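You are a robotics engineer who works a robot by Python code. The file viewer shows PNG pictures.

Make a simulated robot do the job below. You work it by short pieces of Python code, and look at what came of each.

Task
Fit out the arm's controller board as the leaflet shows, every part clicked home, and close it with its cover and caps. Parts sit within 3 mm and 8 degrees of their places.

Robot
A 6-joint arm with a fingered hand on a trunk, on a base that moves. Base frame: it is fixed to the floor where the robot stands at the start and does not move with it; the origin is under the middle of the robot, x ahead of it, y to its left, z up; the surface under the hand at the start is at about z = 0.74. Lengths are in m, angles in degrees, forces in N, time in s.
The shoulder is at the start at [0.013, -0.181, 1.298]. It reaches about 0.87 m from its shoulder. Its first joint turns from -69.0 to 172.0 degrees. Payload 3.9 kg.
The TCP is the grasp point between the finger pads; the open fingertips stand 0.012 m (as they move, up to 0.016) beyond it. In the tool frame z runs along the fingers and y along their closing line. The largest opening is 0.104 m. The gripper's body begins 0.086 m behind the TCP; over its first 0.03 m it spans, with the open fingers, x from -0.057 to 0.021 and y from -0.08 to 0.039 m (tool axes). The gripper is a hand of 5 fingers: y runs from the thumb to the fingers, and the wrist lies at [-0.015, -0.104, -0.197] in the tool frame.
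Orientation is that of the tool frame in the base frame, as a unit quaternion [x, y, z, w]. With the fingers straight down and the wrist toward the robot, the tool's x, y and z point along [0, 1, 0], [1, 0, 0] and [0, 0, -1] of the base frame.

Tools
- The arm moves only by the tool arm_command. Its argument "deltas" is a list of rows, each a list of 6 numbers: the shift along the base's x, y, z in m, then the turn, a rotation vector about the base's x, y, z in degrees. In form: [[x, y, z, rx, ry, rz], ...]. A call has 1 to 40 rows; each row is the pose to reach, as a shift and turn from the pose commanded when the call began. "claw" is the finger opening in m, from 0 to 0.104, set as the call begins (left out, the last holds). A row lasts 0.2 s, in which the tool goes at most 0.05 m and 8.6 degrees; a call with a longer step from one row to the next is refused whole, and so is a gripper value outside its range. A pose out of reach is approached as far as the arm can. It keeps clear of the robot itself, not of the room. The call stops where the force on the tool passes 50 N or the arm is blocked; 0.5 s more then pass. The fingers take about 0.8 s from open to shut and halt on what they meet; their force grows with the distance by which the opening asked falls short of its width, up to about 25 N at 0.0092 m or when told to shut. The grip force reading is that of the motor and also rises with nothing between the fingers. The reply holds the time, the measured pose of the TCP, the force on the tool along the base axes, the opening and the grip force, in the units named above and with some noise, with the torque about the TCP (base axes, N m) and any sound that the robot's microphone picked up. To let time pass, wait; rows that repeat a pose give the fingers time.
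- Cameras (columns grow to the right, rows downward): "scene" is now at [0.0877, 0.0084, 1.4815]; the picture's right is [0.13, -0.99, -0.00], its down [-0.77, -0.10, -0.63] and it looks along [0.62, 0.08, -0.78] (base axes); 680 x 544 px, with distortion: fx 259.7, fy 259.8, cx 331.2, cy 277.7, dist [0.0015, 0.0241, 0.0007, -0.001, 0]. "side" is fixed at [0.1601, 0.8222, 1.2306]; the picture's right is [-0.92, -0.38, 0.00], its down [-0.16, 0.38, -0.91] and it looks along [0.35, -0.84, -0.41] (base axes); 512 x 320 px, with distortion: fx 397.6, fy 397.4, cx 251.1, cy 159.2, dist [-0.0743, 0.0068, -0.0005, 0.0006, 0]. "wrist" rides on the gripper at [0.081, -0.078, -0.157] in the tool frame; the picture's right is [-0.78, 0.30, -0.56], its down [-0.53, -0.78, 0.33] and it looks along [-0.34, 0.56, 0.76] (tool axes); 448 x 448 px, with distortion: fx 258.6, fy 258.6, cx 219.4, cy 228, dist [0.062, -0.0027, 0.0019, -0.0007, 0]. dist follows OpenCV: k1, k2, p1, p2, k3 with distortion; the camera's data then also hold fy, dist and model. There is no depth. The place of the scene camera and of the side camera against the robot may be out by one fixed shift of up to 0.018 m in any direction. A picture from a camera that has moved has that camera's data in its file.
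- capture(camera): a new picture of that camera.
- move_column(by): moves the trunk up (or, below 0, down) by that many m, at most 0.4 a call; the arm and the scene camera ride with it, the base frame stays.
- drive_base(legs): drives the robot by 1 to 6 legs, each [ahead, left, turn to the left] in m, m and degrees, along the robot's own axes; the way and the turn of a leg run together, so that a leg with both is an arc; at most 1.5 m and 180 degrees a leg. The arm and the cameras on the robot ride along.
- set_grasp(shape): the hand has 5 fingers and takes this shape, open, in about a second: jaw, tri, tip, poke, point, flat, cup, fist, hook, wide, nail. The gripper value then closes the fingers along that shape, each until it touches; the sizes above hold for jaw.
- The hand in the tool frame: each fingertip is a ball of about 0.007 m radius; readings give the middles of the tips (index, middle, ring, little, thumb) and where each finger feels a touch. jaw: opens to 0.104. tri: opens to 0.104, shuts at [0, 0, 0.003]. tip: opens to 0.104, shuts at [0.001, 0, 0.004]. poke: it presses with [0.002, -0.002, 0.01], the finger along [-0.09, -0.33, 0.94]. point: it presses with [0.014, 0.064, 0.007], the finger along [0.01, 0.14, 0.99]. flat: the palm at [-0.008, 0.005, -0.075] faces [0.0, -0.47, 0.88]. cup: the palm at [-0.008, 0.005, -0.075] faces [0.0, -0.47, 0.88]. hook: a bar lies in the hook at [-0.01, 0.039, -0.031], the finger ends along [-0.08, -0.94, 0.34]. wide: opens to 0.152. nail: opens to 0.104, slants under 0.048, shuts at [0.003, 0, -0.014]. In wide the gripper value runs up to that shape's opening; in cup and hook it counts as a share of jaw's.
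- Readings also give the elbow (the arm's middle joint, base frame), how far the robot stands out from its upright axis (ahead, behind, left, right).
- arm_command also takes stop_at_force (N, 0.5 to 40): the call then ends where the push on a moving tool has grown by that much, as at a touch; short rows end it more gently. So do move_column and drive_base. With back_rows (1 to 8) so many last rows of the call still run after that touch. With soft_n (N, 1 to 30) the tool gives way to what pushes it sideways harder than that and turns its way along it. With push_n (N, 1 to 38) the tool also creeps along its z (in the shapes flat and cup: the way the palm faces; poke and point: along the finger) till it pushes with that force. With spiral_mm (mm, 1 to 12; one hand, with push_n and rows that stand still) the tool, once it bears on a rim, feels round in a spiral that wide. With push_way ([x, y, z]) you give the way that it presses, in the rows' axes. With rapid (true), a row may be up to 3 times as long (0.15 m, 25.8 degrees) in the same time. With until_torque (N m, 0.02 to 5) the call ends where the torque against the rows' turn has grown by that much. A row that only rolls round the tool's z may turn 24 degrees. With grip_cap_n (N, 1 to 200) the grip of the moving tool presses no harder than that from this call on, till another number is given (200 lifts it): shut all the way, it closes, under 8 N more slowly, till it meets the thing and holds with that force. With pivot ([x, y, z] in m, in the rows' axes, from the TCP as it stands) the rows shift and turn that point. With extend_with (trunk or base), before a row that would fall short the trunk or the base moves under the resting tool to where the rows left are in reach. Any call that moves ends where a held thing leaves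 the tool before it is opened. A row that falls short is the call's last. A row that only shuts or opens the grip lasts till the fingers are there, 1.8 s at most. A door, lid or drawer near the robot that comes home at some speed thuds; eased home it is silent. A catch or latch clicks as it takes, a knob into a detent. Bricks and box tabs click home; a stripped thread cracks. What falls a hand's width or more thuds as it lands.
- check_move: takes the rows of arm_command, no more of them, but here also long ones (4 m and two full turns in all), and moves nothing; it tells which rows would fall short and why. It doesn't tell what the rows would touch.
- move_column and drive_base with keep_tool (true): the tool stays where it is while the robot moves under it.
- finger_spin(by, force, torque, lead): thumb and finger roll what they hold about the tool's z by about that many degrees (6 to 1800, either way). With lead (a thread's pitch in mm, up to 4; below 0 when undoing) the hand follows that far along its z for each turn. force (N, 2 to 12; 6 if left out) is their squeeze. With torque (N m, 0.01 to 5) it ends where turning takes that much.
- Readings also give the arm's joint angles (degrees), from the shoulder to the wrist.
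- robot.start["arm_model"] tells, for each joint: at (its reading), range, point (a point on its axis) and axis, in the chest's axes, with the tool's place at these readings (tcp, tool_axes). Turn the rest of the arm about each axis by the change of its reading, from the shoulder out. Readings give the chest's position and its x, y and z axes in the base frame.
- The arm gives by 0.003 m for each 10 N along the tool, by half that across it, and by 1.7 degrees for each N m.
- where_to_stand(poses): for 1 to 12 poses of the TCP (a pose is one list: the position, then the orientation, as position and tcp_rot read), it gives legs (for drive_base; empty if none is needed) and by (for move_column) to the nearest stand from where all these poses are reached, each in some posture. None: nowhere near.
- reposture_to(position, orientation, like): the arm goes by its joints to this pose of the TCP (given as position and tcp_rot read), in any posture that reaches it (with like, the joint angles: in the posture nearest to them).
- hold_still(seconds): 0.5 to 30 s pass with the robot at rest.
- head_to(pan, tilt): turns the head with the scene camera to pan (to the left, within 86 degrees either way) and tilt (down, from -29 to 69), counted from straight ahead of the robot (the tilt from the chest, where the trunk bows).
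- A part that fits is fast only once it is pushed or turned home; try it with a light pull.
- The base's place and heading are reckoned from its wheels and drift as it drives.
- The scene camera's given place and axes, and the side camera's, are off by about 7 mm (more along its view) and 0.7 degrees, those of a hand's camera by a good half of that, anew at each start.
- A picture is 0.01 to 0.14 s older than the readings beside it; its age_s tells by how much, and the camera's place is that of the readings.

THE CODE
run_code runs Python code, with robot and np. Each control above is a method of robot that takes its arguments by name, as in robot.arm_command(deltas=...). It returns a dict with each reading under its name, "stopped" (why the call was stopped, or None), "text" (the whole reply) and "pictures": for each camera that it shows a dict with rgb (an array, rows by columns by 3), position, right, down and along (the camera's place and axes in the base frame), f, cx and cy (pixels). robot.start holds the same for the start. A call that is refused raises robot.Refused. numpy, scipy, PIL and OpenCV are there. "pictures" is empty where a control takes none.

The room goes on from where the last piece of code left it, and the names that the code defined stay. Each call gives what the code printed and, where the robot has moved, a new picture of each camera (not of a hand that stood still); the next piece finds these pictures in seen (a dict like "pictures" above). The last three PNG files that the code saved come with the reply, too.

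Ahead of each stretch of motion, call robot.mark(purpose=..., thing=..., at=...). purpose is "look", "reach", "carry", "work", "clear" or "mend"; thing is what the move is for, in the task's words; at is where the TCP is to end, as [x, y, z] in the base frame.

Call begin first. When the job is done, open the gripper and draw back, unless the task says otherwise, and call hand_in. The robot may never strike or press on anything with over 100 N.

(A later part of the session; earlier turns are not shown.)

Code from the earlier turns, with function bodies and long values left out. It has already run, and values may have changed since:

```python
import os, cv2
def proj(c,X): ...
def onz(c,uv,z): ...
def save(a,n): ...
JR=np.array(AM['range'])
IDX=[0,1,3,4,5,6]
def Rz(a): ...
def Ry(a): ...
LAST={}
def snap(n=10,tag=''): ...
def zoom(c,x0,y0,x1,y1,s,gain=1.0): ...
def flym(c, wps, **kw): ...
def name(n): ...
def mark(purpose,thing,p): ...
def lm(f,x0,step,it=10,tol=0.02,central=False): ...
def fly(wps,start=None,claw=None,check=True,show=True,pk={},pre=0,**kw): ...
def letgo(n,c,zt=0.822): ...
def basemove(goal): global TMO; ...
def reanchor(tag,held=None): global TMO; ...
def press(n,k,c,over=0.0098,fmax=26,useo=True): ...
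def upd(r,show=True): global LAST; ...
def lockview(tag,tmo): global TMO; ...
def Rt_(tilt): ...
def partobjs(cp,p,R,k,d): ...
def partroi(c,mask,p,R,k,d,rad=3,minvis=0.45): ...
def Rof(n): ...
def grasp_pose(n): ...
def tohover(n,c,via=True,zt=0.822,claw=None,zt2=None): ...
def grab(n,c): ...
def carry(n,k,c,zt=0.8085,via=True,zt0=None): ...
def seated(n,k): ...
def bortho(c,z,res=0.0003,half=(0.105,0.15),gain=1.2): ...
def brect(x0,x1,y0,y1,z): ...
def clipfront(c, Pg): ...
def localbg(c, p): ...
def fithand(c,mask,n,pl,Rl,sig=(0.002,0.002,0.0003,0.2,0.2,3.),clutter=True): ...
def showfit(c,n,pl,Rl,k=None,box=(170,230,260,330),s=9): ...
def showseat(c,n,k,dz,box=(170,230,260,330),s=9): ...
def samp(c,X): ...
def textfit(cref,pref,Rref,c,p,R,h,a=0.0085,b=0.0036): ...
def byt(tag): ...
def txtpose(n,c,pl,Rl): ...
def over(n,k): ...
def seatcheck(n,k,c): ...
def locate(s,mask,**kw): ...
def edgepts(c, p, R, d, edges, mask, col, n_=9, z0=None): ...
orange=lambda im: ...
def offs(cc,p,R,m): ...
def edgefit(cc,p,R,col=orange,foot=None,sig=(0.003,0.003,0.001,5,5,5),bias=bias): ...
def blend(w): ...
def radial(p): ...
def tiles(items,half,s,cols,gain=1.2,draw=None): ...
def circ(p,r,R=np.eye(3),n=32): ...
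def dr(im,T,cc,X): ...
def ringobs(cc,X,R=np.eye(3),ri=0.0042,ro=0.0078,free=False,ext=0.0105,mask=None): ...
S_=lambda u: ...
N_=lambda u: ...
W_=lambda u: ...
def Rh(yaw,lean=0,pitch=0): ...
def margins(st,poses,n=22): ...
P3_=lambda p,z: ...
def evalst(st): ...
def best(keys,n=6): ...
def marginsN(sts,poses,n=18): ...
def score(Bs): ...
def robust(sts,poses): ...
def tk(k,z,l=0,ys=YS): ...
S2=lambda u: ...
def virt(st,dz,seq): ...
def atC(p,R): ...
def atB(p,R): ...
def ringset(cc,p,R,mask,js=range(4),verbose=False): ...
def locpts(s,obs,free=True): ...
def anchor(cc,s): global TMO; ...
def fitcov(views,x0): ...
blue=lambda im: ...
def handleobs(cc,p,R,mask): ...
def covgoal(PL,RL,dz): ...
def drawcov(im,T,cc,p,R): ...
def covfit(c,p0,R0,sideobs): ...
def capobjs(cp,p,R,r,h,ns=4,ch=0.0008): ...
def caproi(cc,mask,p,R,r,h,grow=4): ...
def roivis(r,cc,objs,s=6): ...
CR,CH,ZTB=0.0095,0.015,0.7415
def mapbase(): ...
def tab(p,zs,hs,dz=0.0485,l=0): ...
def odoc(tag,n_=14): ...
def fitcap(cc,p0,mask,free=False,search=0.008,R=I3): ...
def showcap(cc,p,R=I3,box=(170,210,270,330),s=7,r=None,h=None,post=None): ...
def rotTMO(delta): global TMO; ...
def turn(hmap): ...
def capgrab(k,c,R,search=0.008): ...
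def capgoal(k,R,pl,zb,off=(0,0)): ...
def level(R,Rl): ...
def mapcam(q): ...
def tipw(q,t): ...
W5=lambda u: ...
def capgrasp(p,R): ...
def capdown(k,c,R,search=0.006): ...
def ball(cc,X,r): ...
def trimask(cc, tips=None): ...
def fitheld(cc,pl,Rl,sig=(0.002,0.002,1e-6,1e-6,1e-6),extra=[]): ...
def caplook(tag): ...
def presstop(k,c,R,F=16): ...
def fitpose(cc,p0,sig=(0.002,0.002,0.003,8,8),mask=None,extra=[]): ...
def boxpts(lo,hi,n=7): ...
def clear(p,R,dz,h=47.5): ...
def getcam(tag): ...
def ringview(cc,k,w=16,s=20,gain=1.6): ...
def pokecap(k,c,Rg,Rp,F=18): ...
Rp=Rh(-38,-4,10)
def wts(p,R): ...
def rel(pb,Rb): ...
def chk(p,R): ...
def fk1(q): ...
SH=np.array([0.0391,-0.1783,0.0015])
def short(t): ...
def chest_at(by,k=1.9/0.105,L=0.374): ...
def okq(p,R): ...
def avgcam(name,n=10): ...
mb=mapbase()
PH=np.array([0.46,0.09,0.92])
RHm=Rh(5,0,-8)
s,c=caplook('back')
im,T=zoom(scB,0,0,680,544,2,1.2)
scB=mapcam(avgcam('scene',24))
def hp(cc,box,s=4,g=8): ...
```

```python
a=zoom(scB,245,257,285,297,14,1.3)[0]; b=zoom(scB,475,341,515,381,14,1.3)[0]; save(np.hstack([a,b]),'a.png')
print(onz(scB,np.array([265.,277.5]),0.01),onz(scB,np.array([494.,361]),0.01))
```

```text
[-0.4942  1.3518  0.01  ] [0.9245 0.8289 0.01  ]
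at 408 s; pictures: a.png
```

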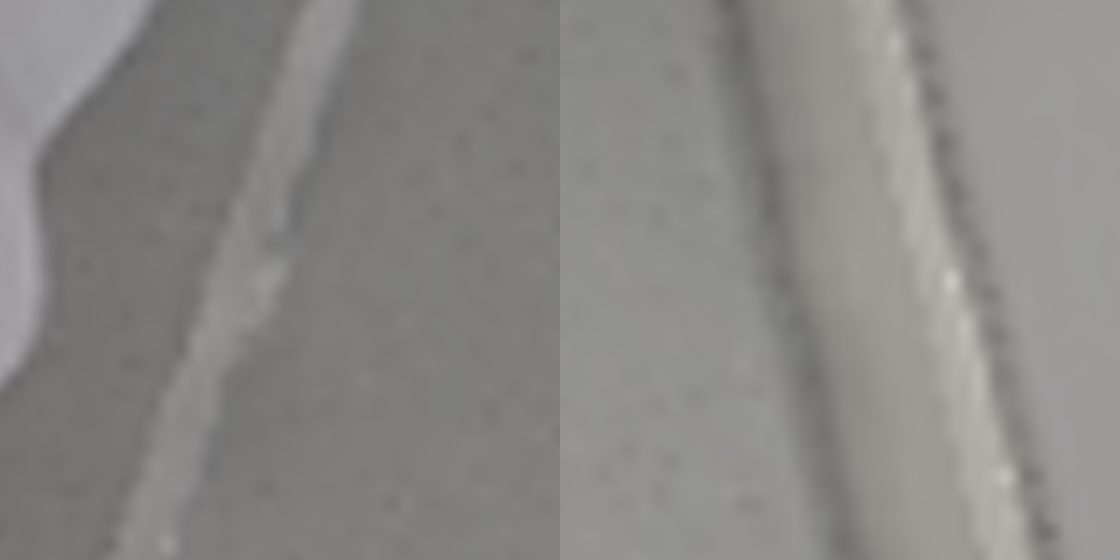

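```python
print(robot.start.get('trunk travel left (down, up)'))
mark('mend','dropped cap',PH)
r=upd(robot.set_grasp(shape='cup')); tp=np.array(r['fingertips']); print(tp*1000)
print('gaps',np.round(np.linalg.norm(np.diff(tp[:4],axis=0),axis=1)*1000-14,1),'from wrist',np.round(np.linalg.norm(tp-[-0.015,-0.104,-0.197],axis=1),4))
s=snap(12,'cup'); im,T=zoom(s,100,60,400,400,3,1.1); save(im,'a.png')
```

```text
[-0.4, 0.057]
t 408.6 [0.4627, 0.0993, 0.9184] F [0.1, -0.5, 0.5] gap 0.0502 0.2
[[ 17.2  97.4 -25.3]
 [ -8.9 103.9 -17.7]
 [-38.2  96.4 -23.9]
 [-62.6  68.7 -30.3]
 [ 53.9  37.4 -32.9]]
gaps [14.  16.9 23.5] from wrist [0.2666 0.2746 0.2658 0.2447 0.2273]
at 409 s; pictures: scene, wrist, side, a.png
```

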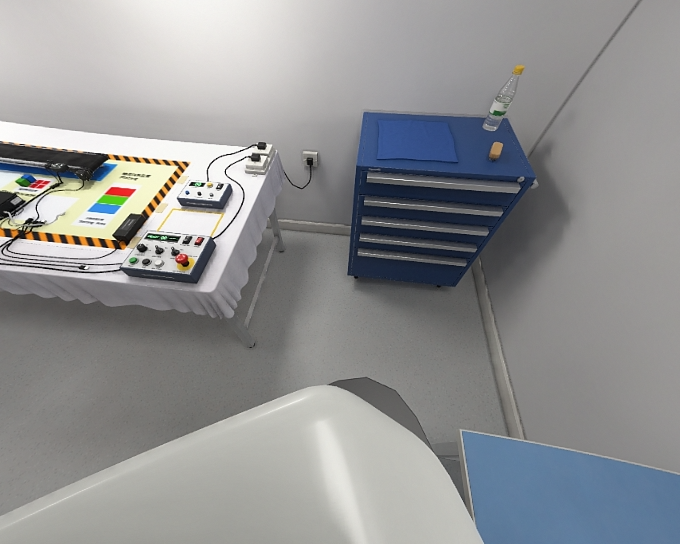

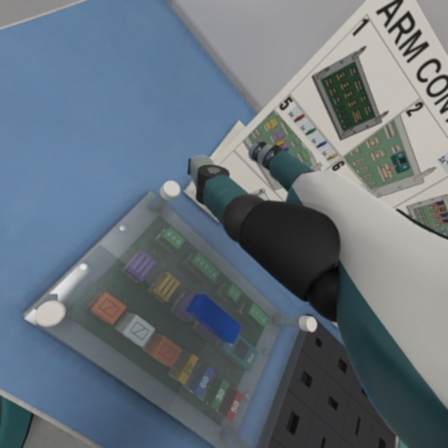

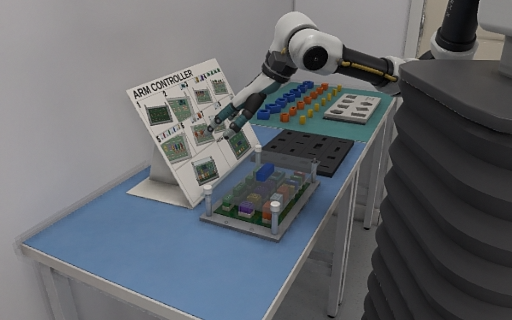

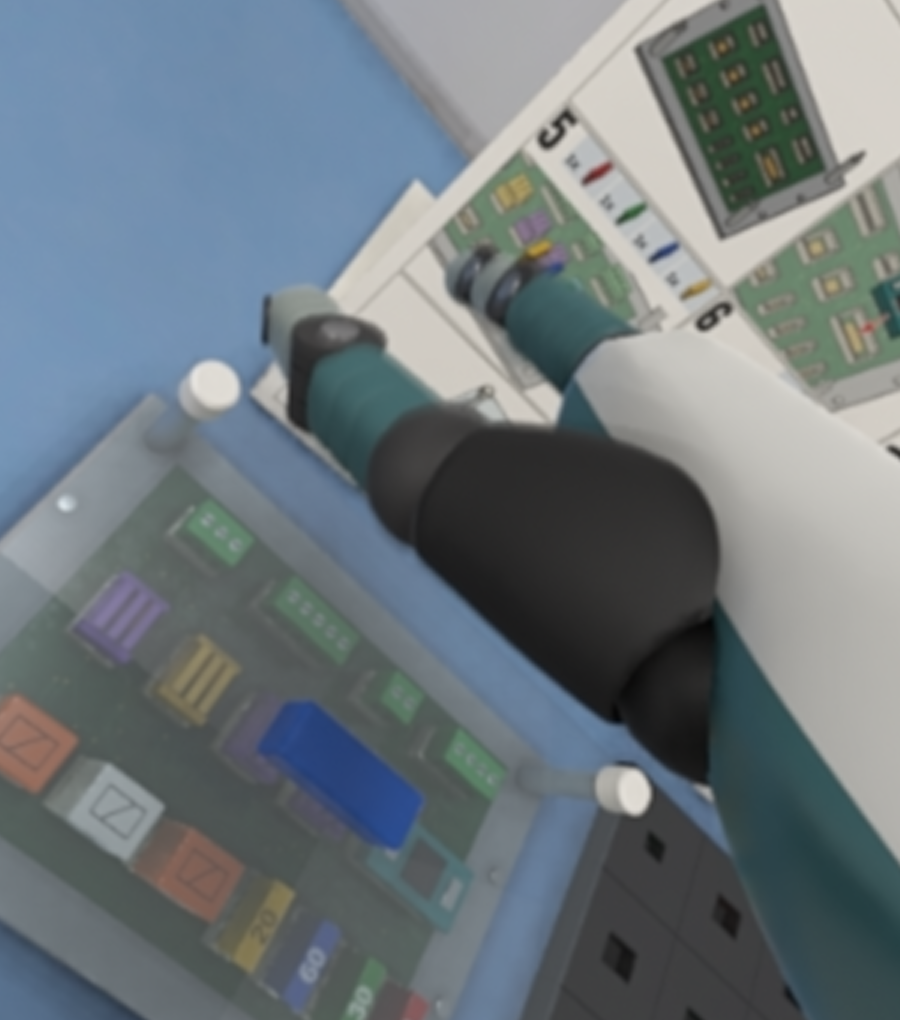

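```python
CUP=tp.copy()
im,T=zoom(scB,190,130,370,360,5,1.25); save(im,'a.png')
for nm,uv,zs in [('top corner near',[214,291],(0.72,0.76,0.8)),('top corner far',[277,150],(0.72,0.76,0.8)),('top front left',[0,273],(0.76,)),('skirt near',[232,317],(0.55,0.6,0.65)),('skirt far',[282,190],(0.55,0.6,0.65)),('bar near',[246,326],(0.12,0.16,0.2)),('bar far',[275,240],(0.12,0.16,0.2)),('foot near',[252,346],(0,)),('foot far',[281,250],(0,)),('cab top l',[357,165],(0.8,0.85,0.9)),('cab top r',[533,180],(0.8,0.85,0.9)),('cab bot l',[348,274],(0.08,0.12)),('cab bot r',[456,286],(0.08,0.12))]:
    print(nm,[(z,np.round(onz(scB,np.array(uv,float),z)[:2],3).tolist()) for z in zs])
print(scB['position'])
```

```text
top corner near [(0.72, [-0.427, 0.813]), (0.76, [-0.405, 0.79]), (0.8, [-0.383, 0.767])]
top corner far [(0.72, [-0.344, 1.73]), (0.76, [-0.326, 1.661]), (0.8, [-0.308, 1.591])]
top front left [(0.76, [-1.128, 0.837])]
skirt near [(0.55, [-0.411, 0.793]), (0.6, [-0.389, 0.77]), (0.65, [-0.367, 0.747])]
skirt far [(0.55, [-0.326, 1.608]), (0.6, [-0.309, 1.543]), (0.65, [-0.291, 1.478])]
bar near [(0.12, [-0.505, 0.939]), (0.16, [-0.49, 0.922]), (0.2, [-0.475, 0.905])]
bar far [(0.12, [-0.445, 1.606]), (0.16, [-0.432, 1.57]), (0.2, [-0.419, 1.534])]
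foot near [(0, [-0.484, 0.864])]
foot far [(0, [-0.422, 1.614])]
cab top l [(0.8, [0.088, 1.479]), (0.85, [0.083, 1.4]), (0.9, [0.078, 1.321])]
cab top r [(0.8, [0.859, 1.386]), (0.85, [0.8, 1.314]), (0.9, [0.741, 1.241])]
cab bot l [(0.08, [0.084, 1.355]), (0.12, [0.082, 1.327])]
cab bot r [(0.08, [0.789, 1.287]), (0.12, [0.767, 1.261])]
[0.0122 0.3471 1.5164]
at 409 s; pictures: a.png
```

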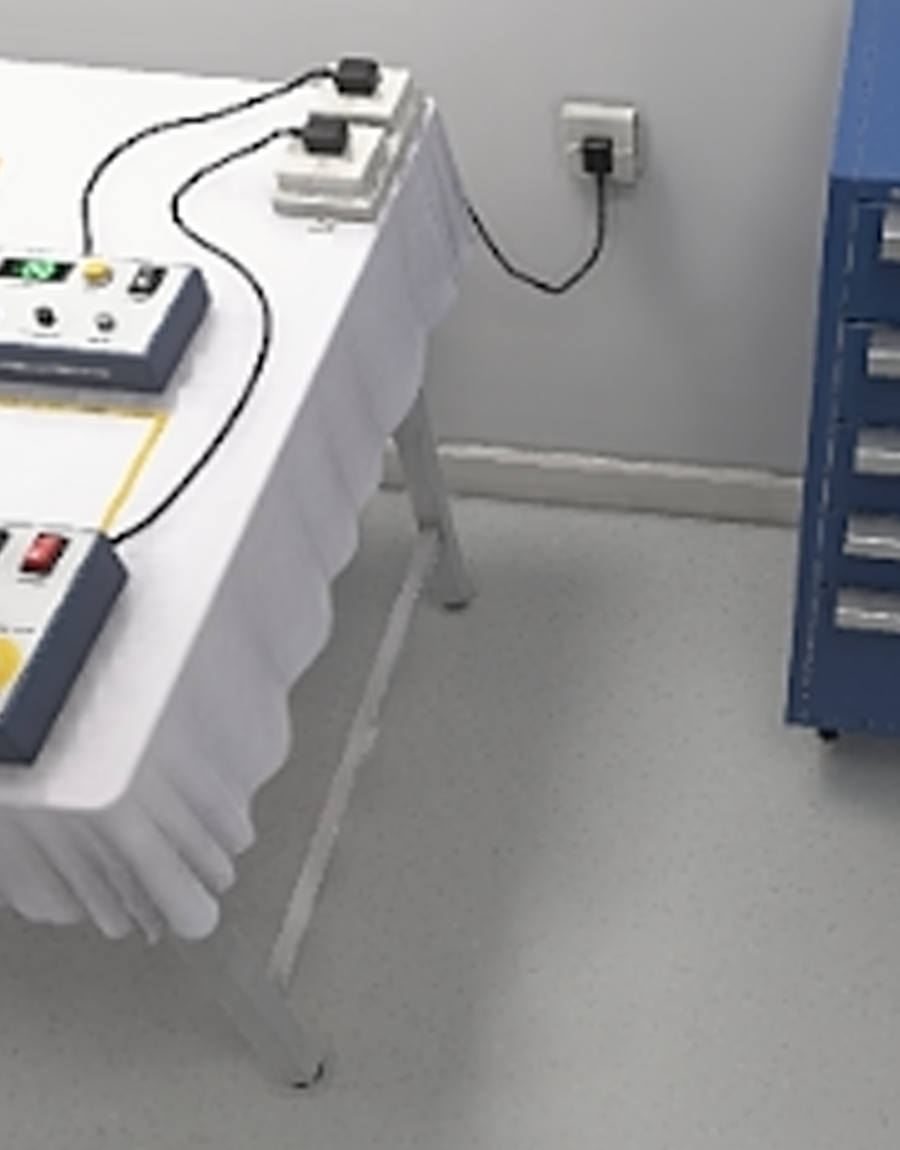

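```python
mark('look','dropped cap',PH)
r=upd(robot.head_to(pan=5,tilt=52))
scC=mapcam(avgcam('scene',24)); print(scC['position'])
def ortho(cc,x0,x1,y0,y1,z=0.01,res=0.001,g=1.0):
    xs=np.arange(x0,x1,res); ys=np.arange(y1,y0,-res); X,Y=np.meshgrid(xs,ys); uv=proj(cc,np.c_[X.ravel(),Y.ravel(),np.full(X.size,z)]).astype(np.float32)
    im=cv2.remap(cc['f32'],uv[:,0].reshape(X.shape),uv[:,1].reshape(X.shape),cv2.INTER_CUBIC); m=np.median(im); return np.uint8(np.clip(128+g*(im-m),0,255))
save(np.hstack([ortho(q,-0.70,-0.30,1.0,1.7,g=3) for q in (scB,scC)]),'a.png')
```

```text
t 410.5 [0.4626, 0.0992, 0.9184] F [0.5, 0.2, 0.0] gap 0.06 0.0
[0.0966 0.3032 1.5222]
at 410 s; pictures: scene, wrist, side, a.png
```

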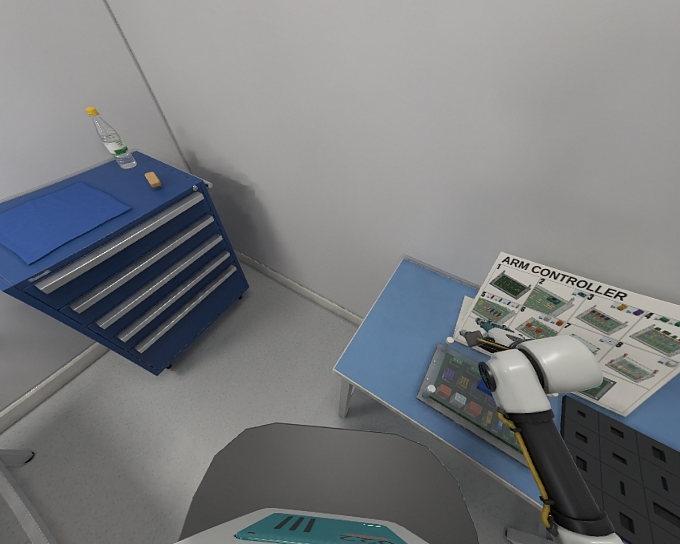

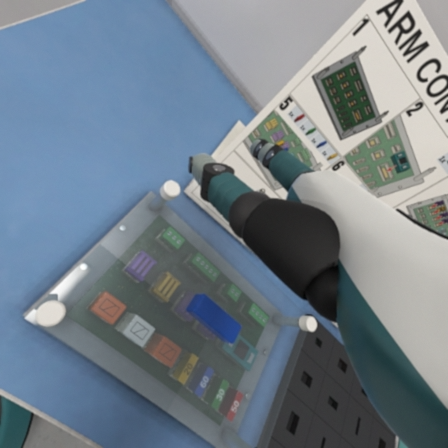

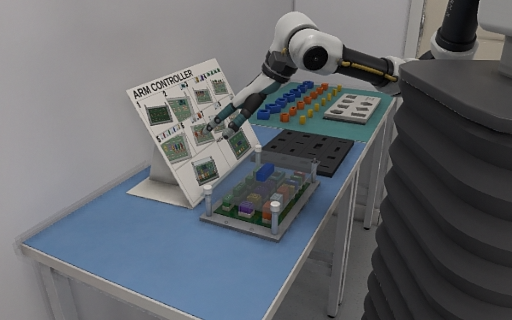

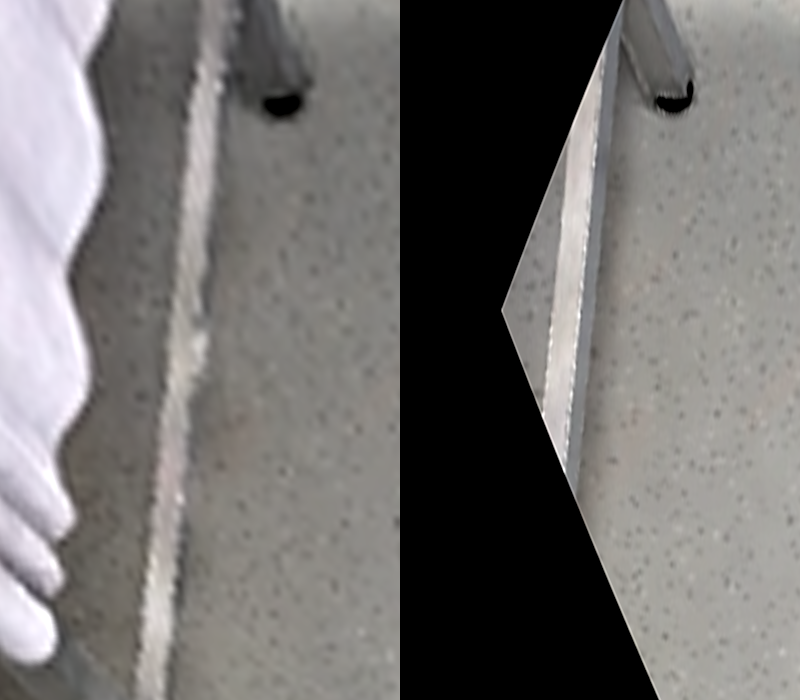

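```python
save(hp(scC,(0,250,340,544),4,6),'a.png')
im,T=zoom(scC,300,370,560,544,5,1.3); save(im,'b.png')
for uv in ([178,543],[215,455],[248,428],[272,423],[340,427],[400,434],[430,448],[460,490],[478,543],[343,416],[168,369]): print(uv,np.round(onz(scC,np.array(uv,float),0.)[:2],3))
```

```text
[178, 543] [-0.343  0.778]
[215, 455] [-0.069  0.852]
[248, 428] [0.091 0.782]
[272, 423] [0.164 0.686]
[340, 427] [0.308 0.366]
[400, 434] [0.42  0.084]
[430, 448] [ 0.432 -0.063]
[460, 490] [ 0.341 -0.216]
[478, 543] [ 0.212 -0.302]
[343, 416] [0.36  0.374]
[168, 369] [0.119 1.385]
at 410 s; pictures: a.png, b.png
```

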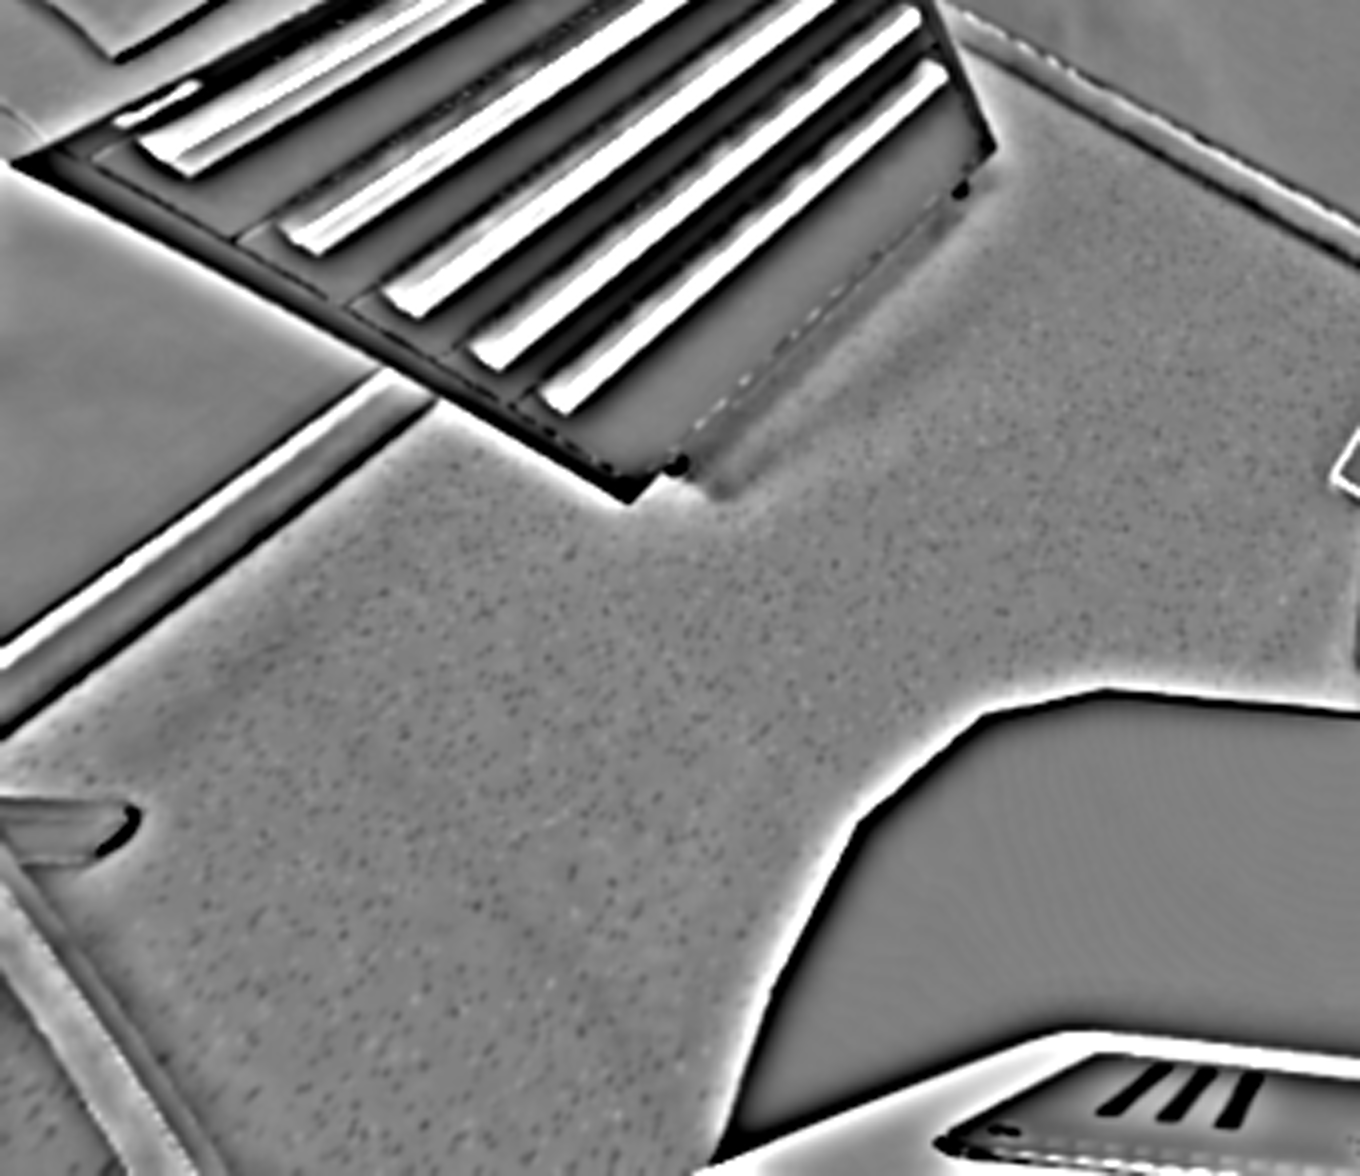

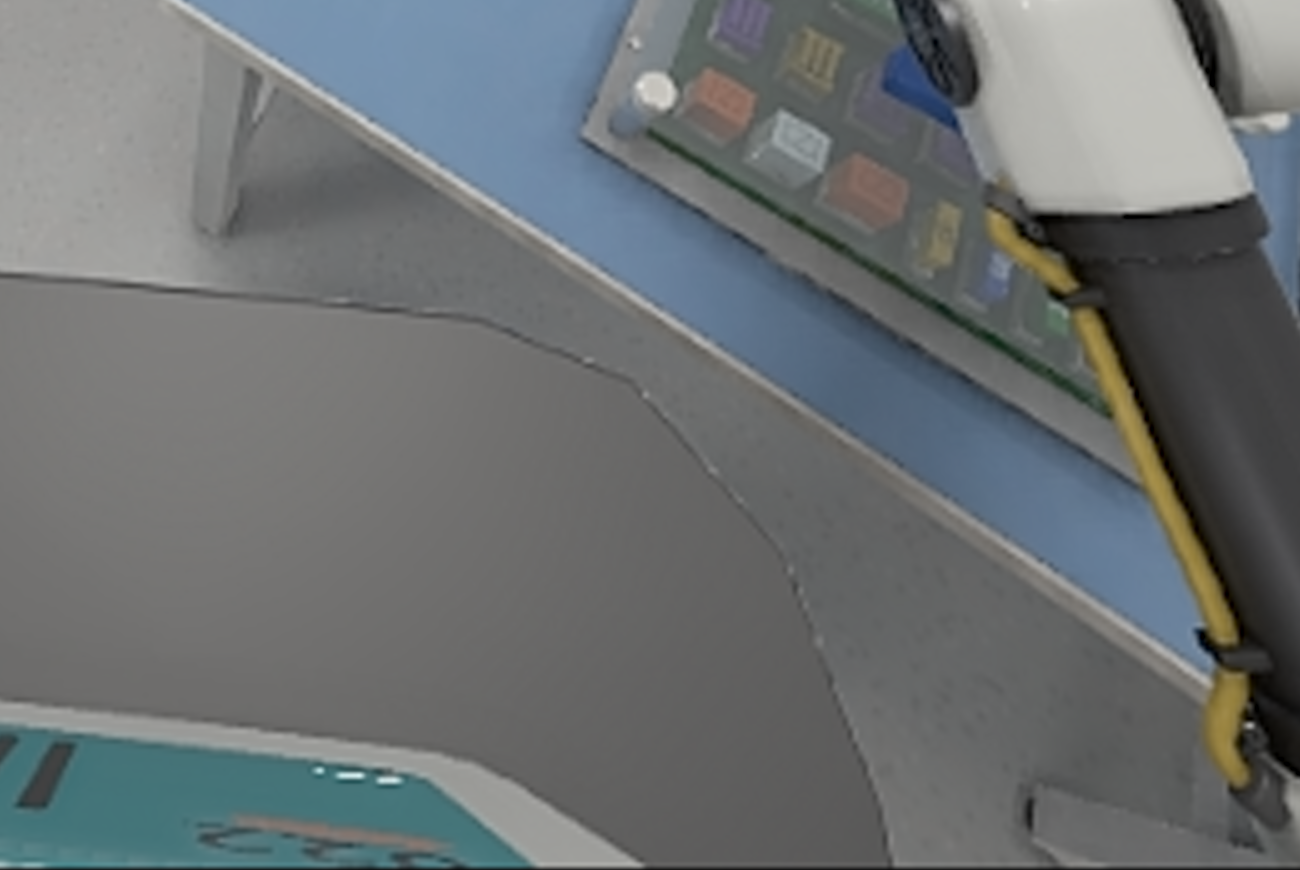

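```python
mark('look','dropped cap',PH+Rz(22.2)@[-0.55,0,0])
r=upd(robot.drive_base(legs=[[-0.55,0.,0.]])); print(mapbase(),r['robot x, y, heading'])
scD=mapcam(avgcam('scene',24))
im,T=zoom(scD,100,250,560,544,3,1.25); save(im,'a.png'); save(hp(scD,(100,250,560,544),3,6),'b.png')
```

```text
t 414.2 [-0.0453, -0.1212, 0.9197] F [0.5, -0.2, 1.1] gap 0.06 0.1
[-0.4938  0.0607 22.2444] [-0.4868, 0.0473, 23.6]
at 414 s; pictures: scene, wrist, side, a.png, b.png
```

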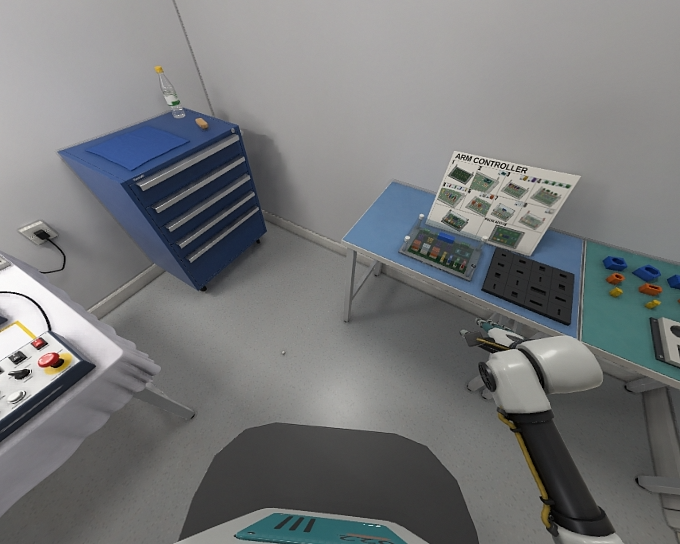

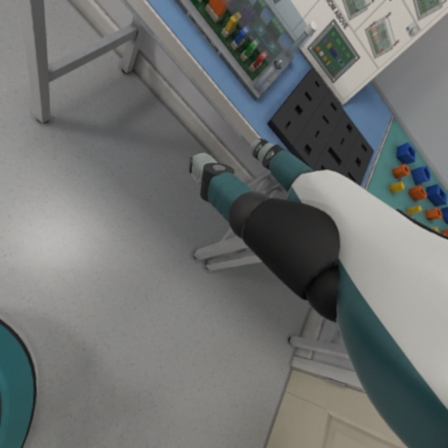

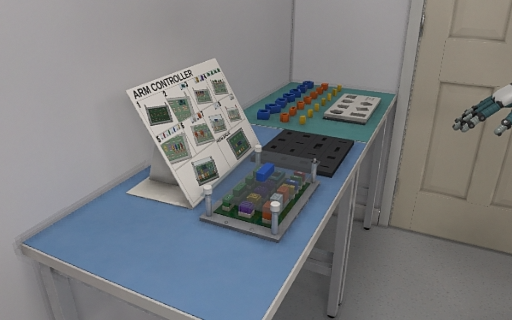

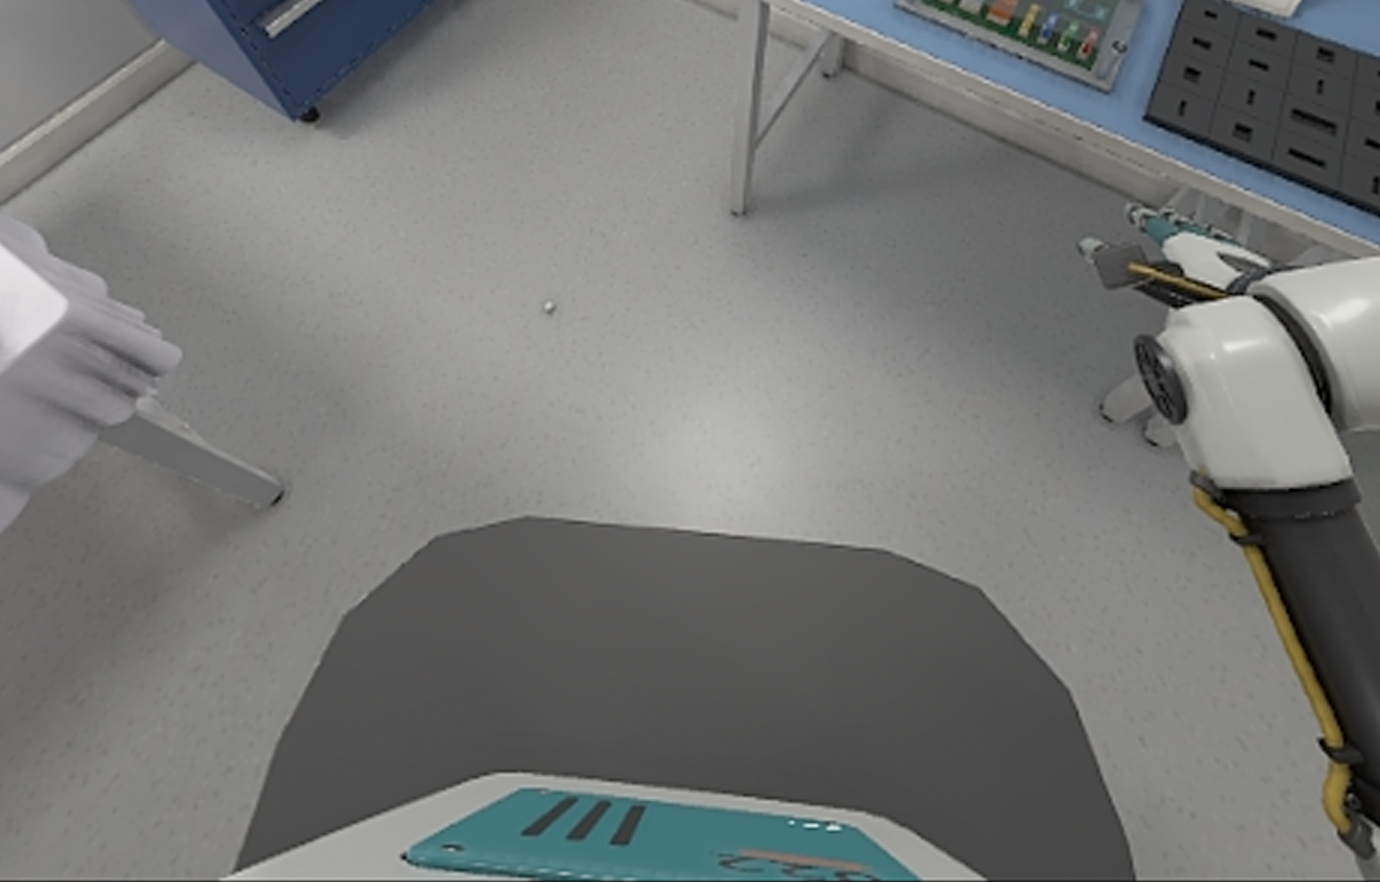

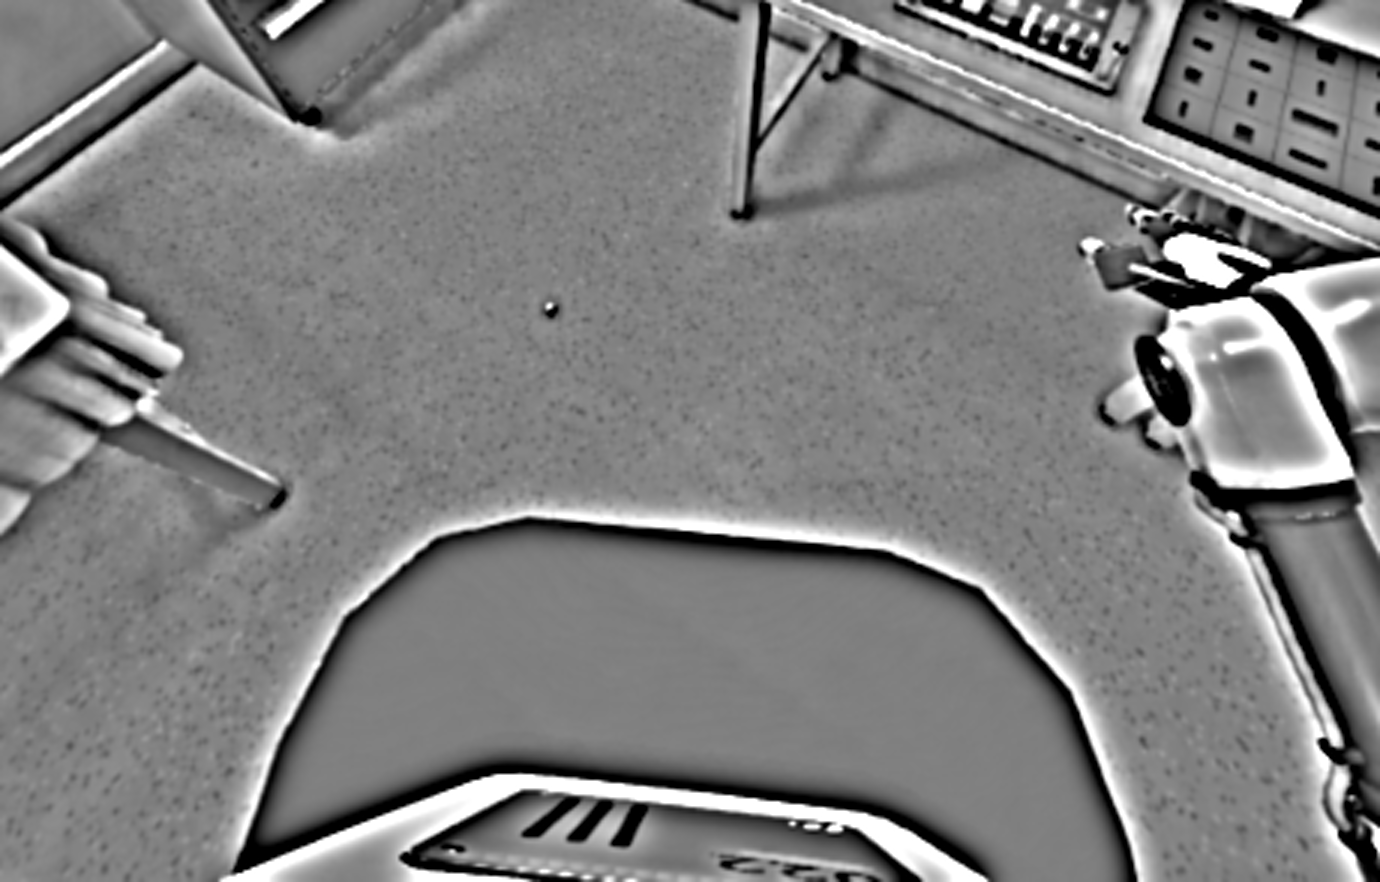

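```python
scD=mapcam(avgcam('scene',40))
im,T=zoom(scD,271,340,295,364,30,1.3); 
f=scD['f32'][340:364,271:295]; im2=cv2.resize(np.uint8(np.clip((f-90)*2.2,0,255)),None,fx=30,fy=30,interpolation=cv2.INTER_NEAREST); save(np.hstack([im,im2]),'a.png')
CF=onz(scD,np.array([282.7,352.0]),0.0096); print('cap',CF,'leg foot',onz(scD,np.array([346.5,321]),0.),'conv foot',onz(scD,np.array([191,415.]),0.),'table corner',onz(scD,np.array([341,240.]),ZTB),onz(scC,np.array([332,369.]),ZTB))
print(scD['position'])
cW=odoc('backed'); save(zoom(cW,0,290,100,448,6,1.2)[0],'b.png')
```

```text
cap [-0.0077  0.6386  0.0096] leg foot [0.3625 0.3868 0.    ] conv foot [-0.5057  0.878   0.    ] table corner [0.3264 0.4316 0.7415] [0.3294 0.4231 0.7415]
[-0.4155  0.095   1.5223]
at 414 s; pictures: a.png, b.png
```

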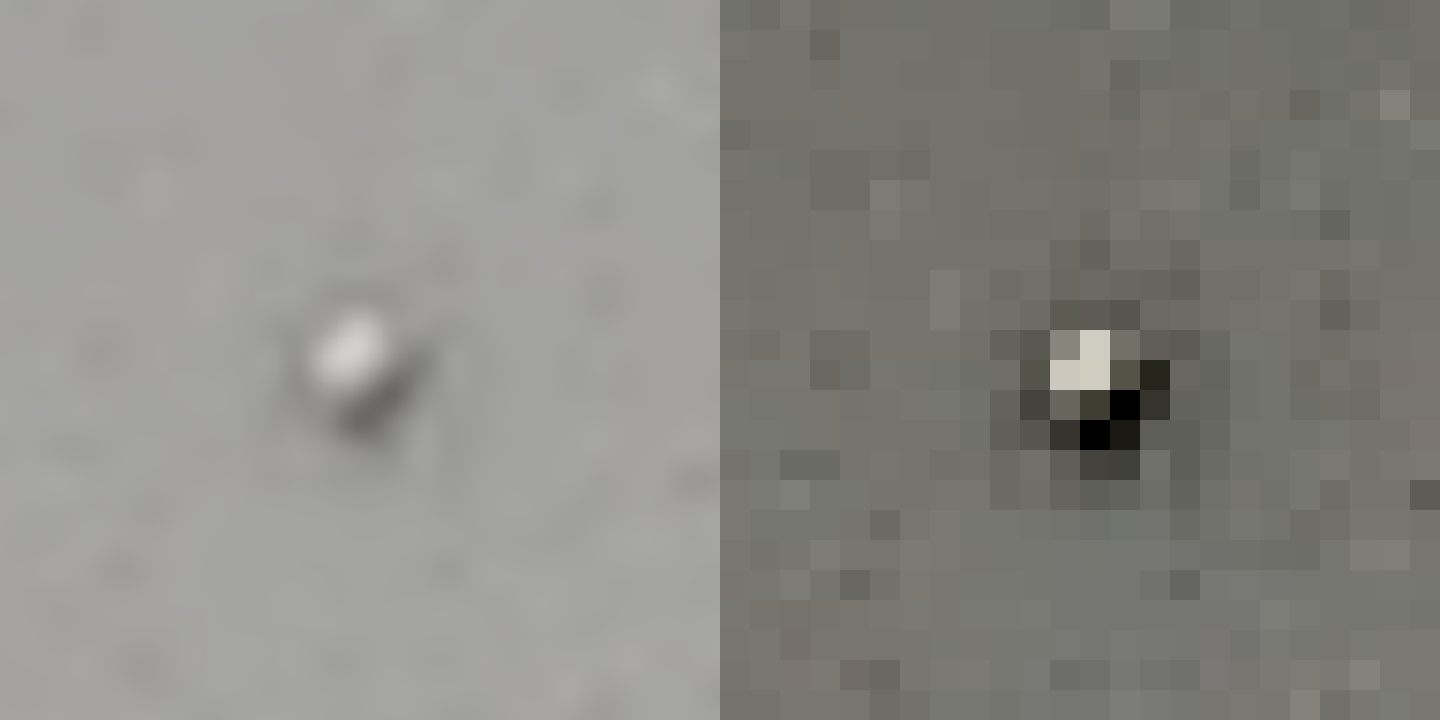

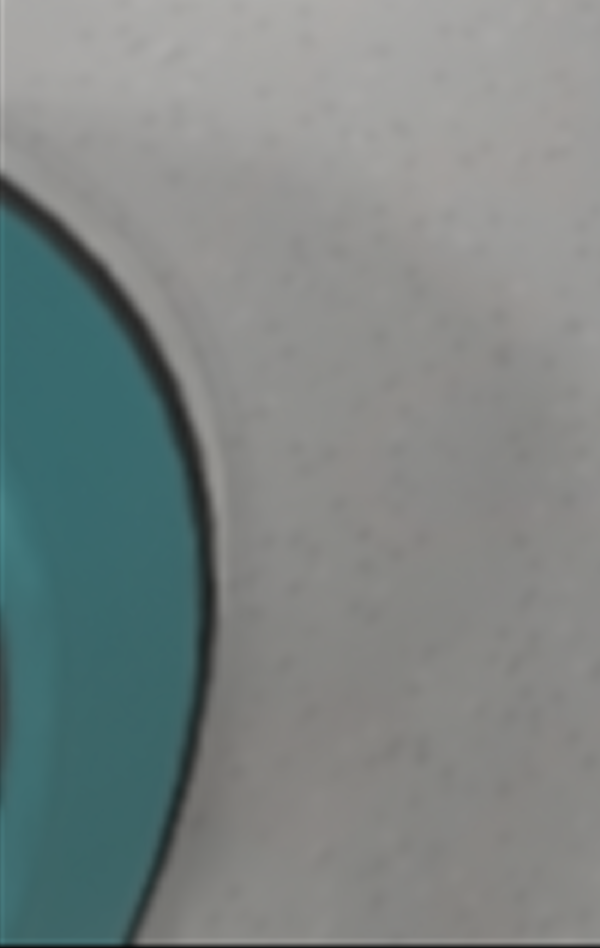

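```python
print(np.round(proj(cW,cW['pt']+CUP@cW['Rt'].T)),LAST['fingertips'],LAST['joint angles'])
# chest at the lowest trunk height, in base axes (estimate)
def chestB(drop,be=None):
    be=9.5*drop/0.442 if be is None else be; cR=Ry(be)@np.array([[1,0,0.0003],[0,1,-0.0036],[0,0.0036,1]]); S=np.array([0.008+0.375*np.sin(np.radians(be)),-0.1865,1.3405-drop]); return S-cR@SH,cR
cpB,cRB=chestB(0.442)
def hang(q,cp=None,cR=None):
    cp=cpB if cp is None else cp; cR=cRB if cR is None else cR
    a,b,P=fk1(q); return cp+cR@a,cR@b,cp+P@cR.T
def solve(pair,az,rad,phi,q0,tilt=0.0,q6t=None):
    # az: azimuth of the cap from the base, phi: azimuth of the finger line (towards the index side); both in base axes
    i,j=pair; M=(CUP[i]+CUP[j])/2; d=(CUP[i]-CUP[j]); d/=np.linalg.norm(d)
    tgt=np.array([rad*np.cos(np.radians(az)),rad*np.sin(np.radians(az)),0.0095])
    def res(q):
        p,R,P=hang(q); m=p+R@M; e=R@d; an=np.degrees(np.arctan2(e[1],e[0]))
        return np.r_[(m-tgt)*1000,((an-phi+180)%360-180),np.degrees(np.arcsin(e[2]))-tilt,(q[4]-q6t)*0.3 if q6t is not None else -(q[2]-60)*0.02]
    from scipy.optimize import least_squares
    s_=least_squares(res,q0,bounds=(JR[IDX,0]+3,JR[IDX,1]-3)); return s_.x,np.abs(s_.fun[:3]).max()
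for pair,phi_off,tl in (((1,2),0,0),((1,2),0,-8),((0,1),180,0),((0,1),180,8),((0,1),0,10),((1,2),180,-10)):
  for rad in (0.37,0.41):
    best=[]
    for q5 in (-120,-40,40,120):
      for q6 in (-25,25):
        for q7 in (-120,0,120):
            q,e=solve(pair,-65,rad,-65+phi_off,np.array([5,12,35,q5,q6,q7],float),tl)
            if e<1.5 and q[2]>19: best.append(np.round(q))
    u_=np.unique(np.array(best),axis=0) if best else []
    print(pair,phi_off,tl,rad,[list(map(int,x)) for x in u_][:5])
```

```text
[[255. 155.]
 [272. 174.]
 [300. 197.]
 [322. 234.]
 [197. 172.]] [[0.0188, 0.0987, -0.0289], [-0.0094, 0.1099, -0.0242], [-0.0376, 0.1008, -0.0276], [-0.0633, 0.0769, -0.0402], [0.0534, 0.0399, -0.0342]] [-16.3, 27.2, 0.0, 127.6, 10.9, -83.4, 32.7]
(1, 2) 0 0 0.37 [[-3, 9, 40, 90, 0, 68]]
(1, 2) 0 0 0.41 [[3, 12, 32, 87, -2, 71]]
(1, 2) 0 -8 0.37 [[-2, 11, 40, 73, -9, 89]]
(1, 2) 0 -8 0.41 [[5, 13, 29, 73, -11, 88]]
(0, 1) 180 0 0.37 [[1, 14, 25, 147, 12, -169], [4, 13, 30, 161, 33, 169]]
(0, 1) 180 0 0.41 []
(0, 1) 180 8 0.37 []
(0, 1) 180 8 0.41 []
(0, 1) 0 10 0.37 [[12, 14, 20, 68, -31, 91]]
(0, 1) 0 10 0.41 []
(1, 2) 180 -10 0.37 []
(1, 2) 180 -10 0.41 []
at 414 s; pictures: none, as the robot has not moved
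```

```python
def tipsavg(n=12):
    return np.mean([np.array(robot.capture(camera='side')['fingertips']) for i in range(n)],0)
r_=robot.capture(camera='side'); print([k for k in r_.keys()])
CUP=np.array([[0.0188,0.0987,-0.0289],[-0.0094,0.1099,-0.0242],[-0.0376,0.1008,-0.0276],[-0.0633,0.0769,-0.0402],[0.0534,0.0399,-0.0342]])
try:
    T_=np.array([robot.capture(camera='side')['fingertips'] for i in range(12)]); print(np.round(T_.mean(0)*1000,1),np.round(T_.std(0)*1000,2))
except Exception as e: print(e)
for az in (-80,-65,-50):
    for off in (-60,-30,0,30,60):
        row=[]
        for q0 in ([0,11,40,75,-10,88],[0,11,40,20,-20,140],[0,11,40,130,-20,30],[0,11,40,130,20,30],[0,11,40,30,20,140]):
            q,e=solve((1,2),az,0.38,az+off,np.array(q0,float),8)
            if e<1.0 and q[2]>19: row.append(tuple(map(int,np.round(q))))
        print(az,off,sorted(set(row),key=lambda q:-q[2])[:2])
```

```text
['stopped', 'text', 'taken', 'pictures']
'fingertips'
-80 -60 []
-80 -30 [(2, 9, 27, 110, 23, 79)]
-80 0 [(-2, 8, 31, 98, 14, 63)]
-80 30 [(0, 6, 25, 79, 10, 52)]
-80 60 []
-65 -60 []
-65 -30 [(9, 5, 24, 98, 21, 74)]
-65 0 [(2, 6, 33, 93, 9, 52)]
-65 30 [(3, 5, 29, 84, 4, 32)]
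-65 60 []
-50 -60 []
-50 -30 []
-50 0 [(11, 2, 25, 85, 6, 45)]
-50 30 [(9, 5, 26, 95, -7, 8)]
-50 60 []
at 414 s; pictures: none, as the robot has not moved
```

```python
for az in (-80,-65,-50):
    for off in (-90,-60,-30,0,30,60,90):
        row=[]
        for q0 in ([0,11,40,75,-10,88],[0,11,40,20,-20,140],[0,11,40,130,-20,30],[0,11,40,130,20,30],[0,11,40,30,20,140],[0,11,40,-60,20,-140],[0,11,40,60,-20,10]):
            q,e=solve((1,2),az,0.38,az+off,np.array(q0,float),-9)
            if e<1.0 and q[2]>19: row.append(tuple(map(int,np.round(q))))
        print(az,off,sorted(set(row),key=lambda q:-q[2])[:2])
q,e=solve((1,2),-65,0.38,-65,np.array([0,11,40,75,-10,88.]),-9); p,R,P=hang(q); print(q,p,R,P)
print('cam',p+R@[0.081,-0.078,-0.157],'tips',p+CUP@R.T)
```

```text
-80 -90 [(0, 14, 30, 144, 30, 112)]
-80 -60 [(-6, 13, 37, 122, 19, 106)]
-80 -30 [(-8, 14, 39, 99, 5, 101)]
-80 0 [(-7, 14, 38, 79, -7, 93)]
-80 30 [(-7, 13, 38, 66, -15, 74)]
-80 60 [(-7, 11, 37, 58, -19, 50)]
-80 90 [(-6, 11, 33, 59, -20, 18)]
-65 -90 [(7, 11, 30, 137, 30, 100)]
-65 -60 [(0, 10, 39, 119, 18, 93)]
-65 -30 [(-3, 11, 40, 94, 2, 92)]
-65 0 [(-1, 11, 39, 70, -12, 87)]
-65 30 [(1, 10, 37, 56, -22, 70)]
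-65 60 [(1, 9, 36, 45, -26, 48)]
-65 90 [(1, 9, 33, 41, -26, 20)]
-50 -90 []
-50 -60 [(8, 6, 34, 110, 14, 84)]
-50 -30 [(6, 7, 36, 85, -3, 85)]
-50 0 [(9, 8, 33, 64, -18, 77)]
-50 30 [(13, 6, 28, 48, -25, 61)]
-50 60 [(13, 4, 25, 33, -27, 42)]
-50 90 [(12, 3, 23, 27, -25, 16)]
[ -0.8448  11.4949  38.8804  70.3265 -12.4417  86.6277] [ 0.2331 -0.3167  0.0889] [[ 0.4713 -0.3884  0.7919]
 [-0.8658 -0.3747  0.3315]
 [ 0.1681 -0.8419 -0.5126]] [[ 0.0699 -0.1168  0.8986]
 [ 0.0699 -0.1865  0.8985]
 [ 0.0411 -0.252   0.574 ]
 [ 0.0616 -0.2707  0.4763]
 [ 0.1105 -0.33    0.2755]
 [ 0.1324 -0.3278  0.2251]]
cam [ 0.1772 -0.4096  0.2486] tips [[ 0.1807 -0.3795  0.0238]
 [ 0.1668 -0.3577  0.0072]
 [ 0.1544 -0.331   0.0118]
 [ 0.1416 -0.304   0.0341]
 [ 0.2157 -0.3892  0.0818]]
at 414 s; pictures: none, as the robot has not moved
```

```python
b0=np.array(LAST['robot x, y, heading']); RB=Rz(b0[2])
qF,e=solve((1,2),-68,0.385,-68+30,np.array([0,10,37,56,-22,70.]),-9); pF,RF,_=hang(qF); print(np.round(qF),pF)
for dz in (0.472,0.50,0.10,0.07,0.05,0.043):
    print(dz,chk(*rel(pF+[0,0,dz],RF)).split('\n')[0][:260])
```

```text
[  0.  11.  37.  58. -21.  71.] [ 0.201  -0.2905  0.078 ]
0.472 every row is in reach
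0.5 every row is in reach
0.1 would fall short: row 1 (row 1: the arm is stretched; short by 0.359 m and 51.0 degrees; the last pose is in reach with the trunk moved by -0.35 m; with extend_with the robot looks for a place from which the rows are in reach)
0.07 would fall short: row 1 (row 1: the arm is stretched; short by 0.39 m and 53.0 degrees; the last pose is in reach with the trunk moved by -0.4 m; with extend_with the robot looks for a place from which the rows are in reach)
0.05 would fall short: row 1 (row 1: the arm is stretched; short by 0.41 m and 55.0 degrees; the last pose is in reach with the trunk moved by -0.4 m; with extend_with the robot looks for a place from which the rows are in reach)
0.043 would fall short: row 1 (row 1: the arm is stretched; short by 0.417 m and 56.0 degrees; the last pose is in reach with the trunk moved by -0.4 m; with extend_with the robot looks for a place from which the rows are in reach)
at 414 s; pictures: scene, wrist, side
```

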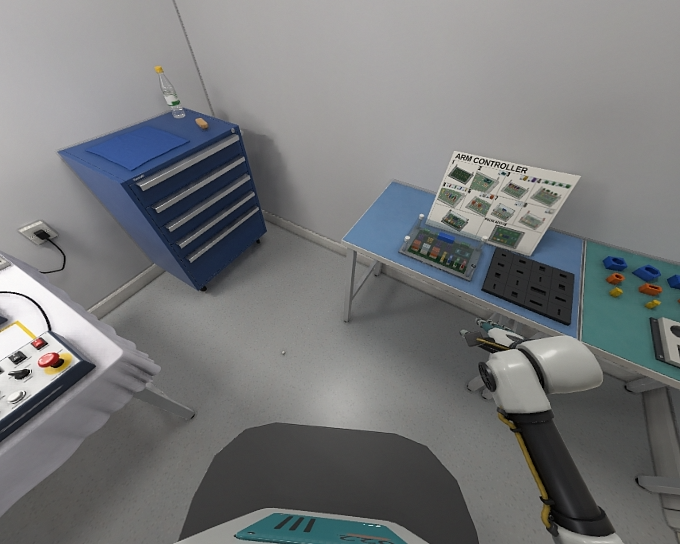

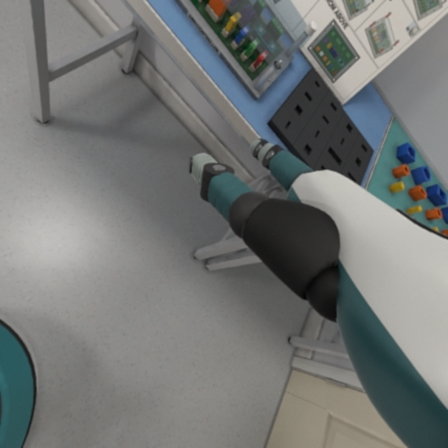

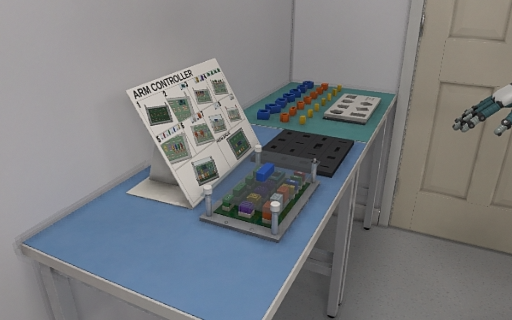

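```python
pO,RO=rel(pF+[0,0,0.49],RF)
def marko(purpose,thing,p): robot.mark(purpose=purpose,thing=thing,at=[round(float(v),4) for v in p])
marko('mend','dropped cap',pO)
r=fly([(pO,RO)],pk=dict(vmax=0.045,acc=0.012)); print(r['joint angles'],r['fingertips'],r['stands out'])
mb=mapbase(); psi=50.; hT=psi+68; ctr=CF[:2]-0.385*np.array([np.cos(np.radians(psi)),np.sin(np.radians(psi))])
th=np.radians(hT-mb[2]); d=(Rz(-mb[2])@P3_(ctr-mb[:2],0)); v=Rz(-np.degrees(th)/2)@d/(np.sin(th/2)/(th/2)); print(ctr,np.degrees(th),v)
```

```text
t 418.2 [-0.1844, -0.1373, 0.5663] F [0.3, -1.0, 0.0] gap 0.06 0.0
[-16.5, 11.1, 0.0, 59.6, 33.3, -31.1, 98.7] [[0.0193, 0.099, -0.0277], [-0.0094, 0.1099, -0.0242], [-0.0376, 0.1008, -0.0276], [-0.0633, 0.0769, -0.0402], [0.0534, 0.0399, -0.0342]] [0.284, 0.318, 0.294, 0.387]
[-0.2552  0.3437] 95.75556841496748 [ 0.3913 -0.1445  0.    ]
at 418 s; pictures: scene, wrist, side
```

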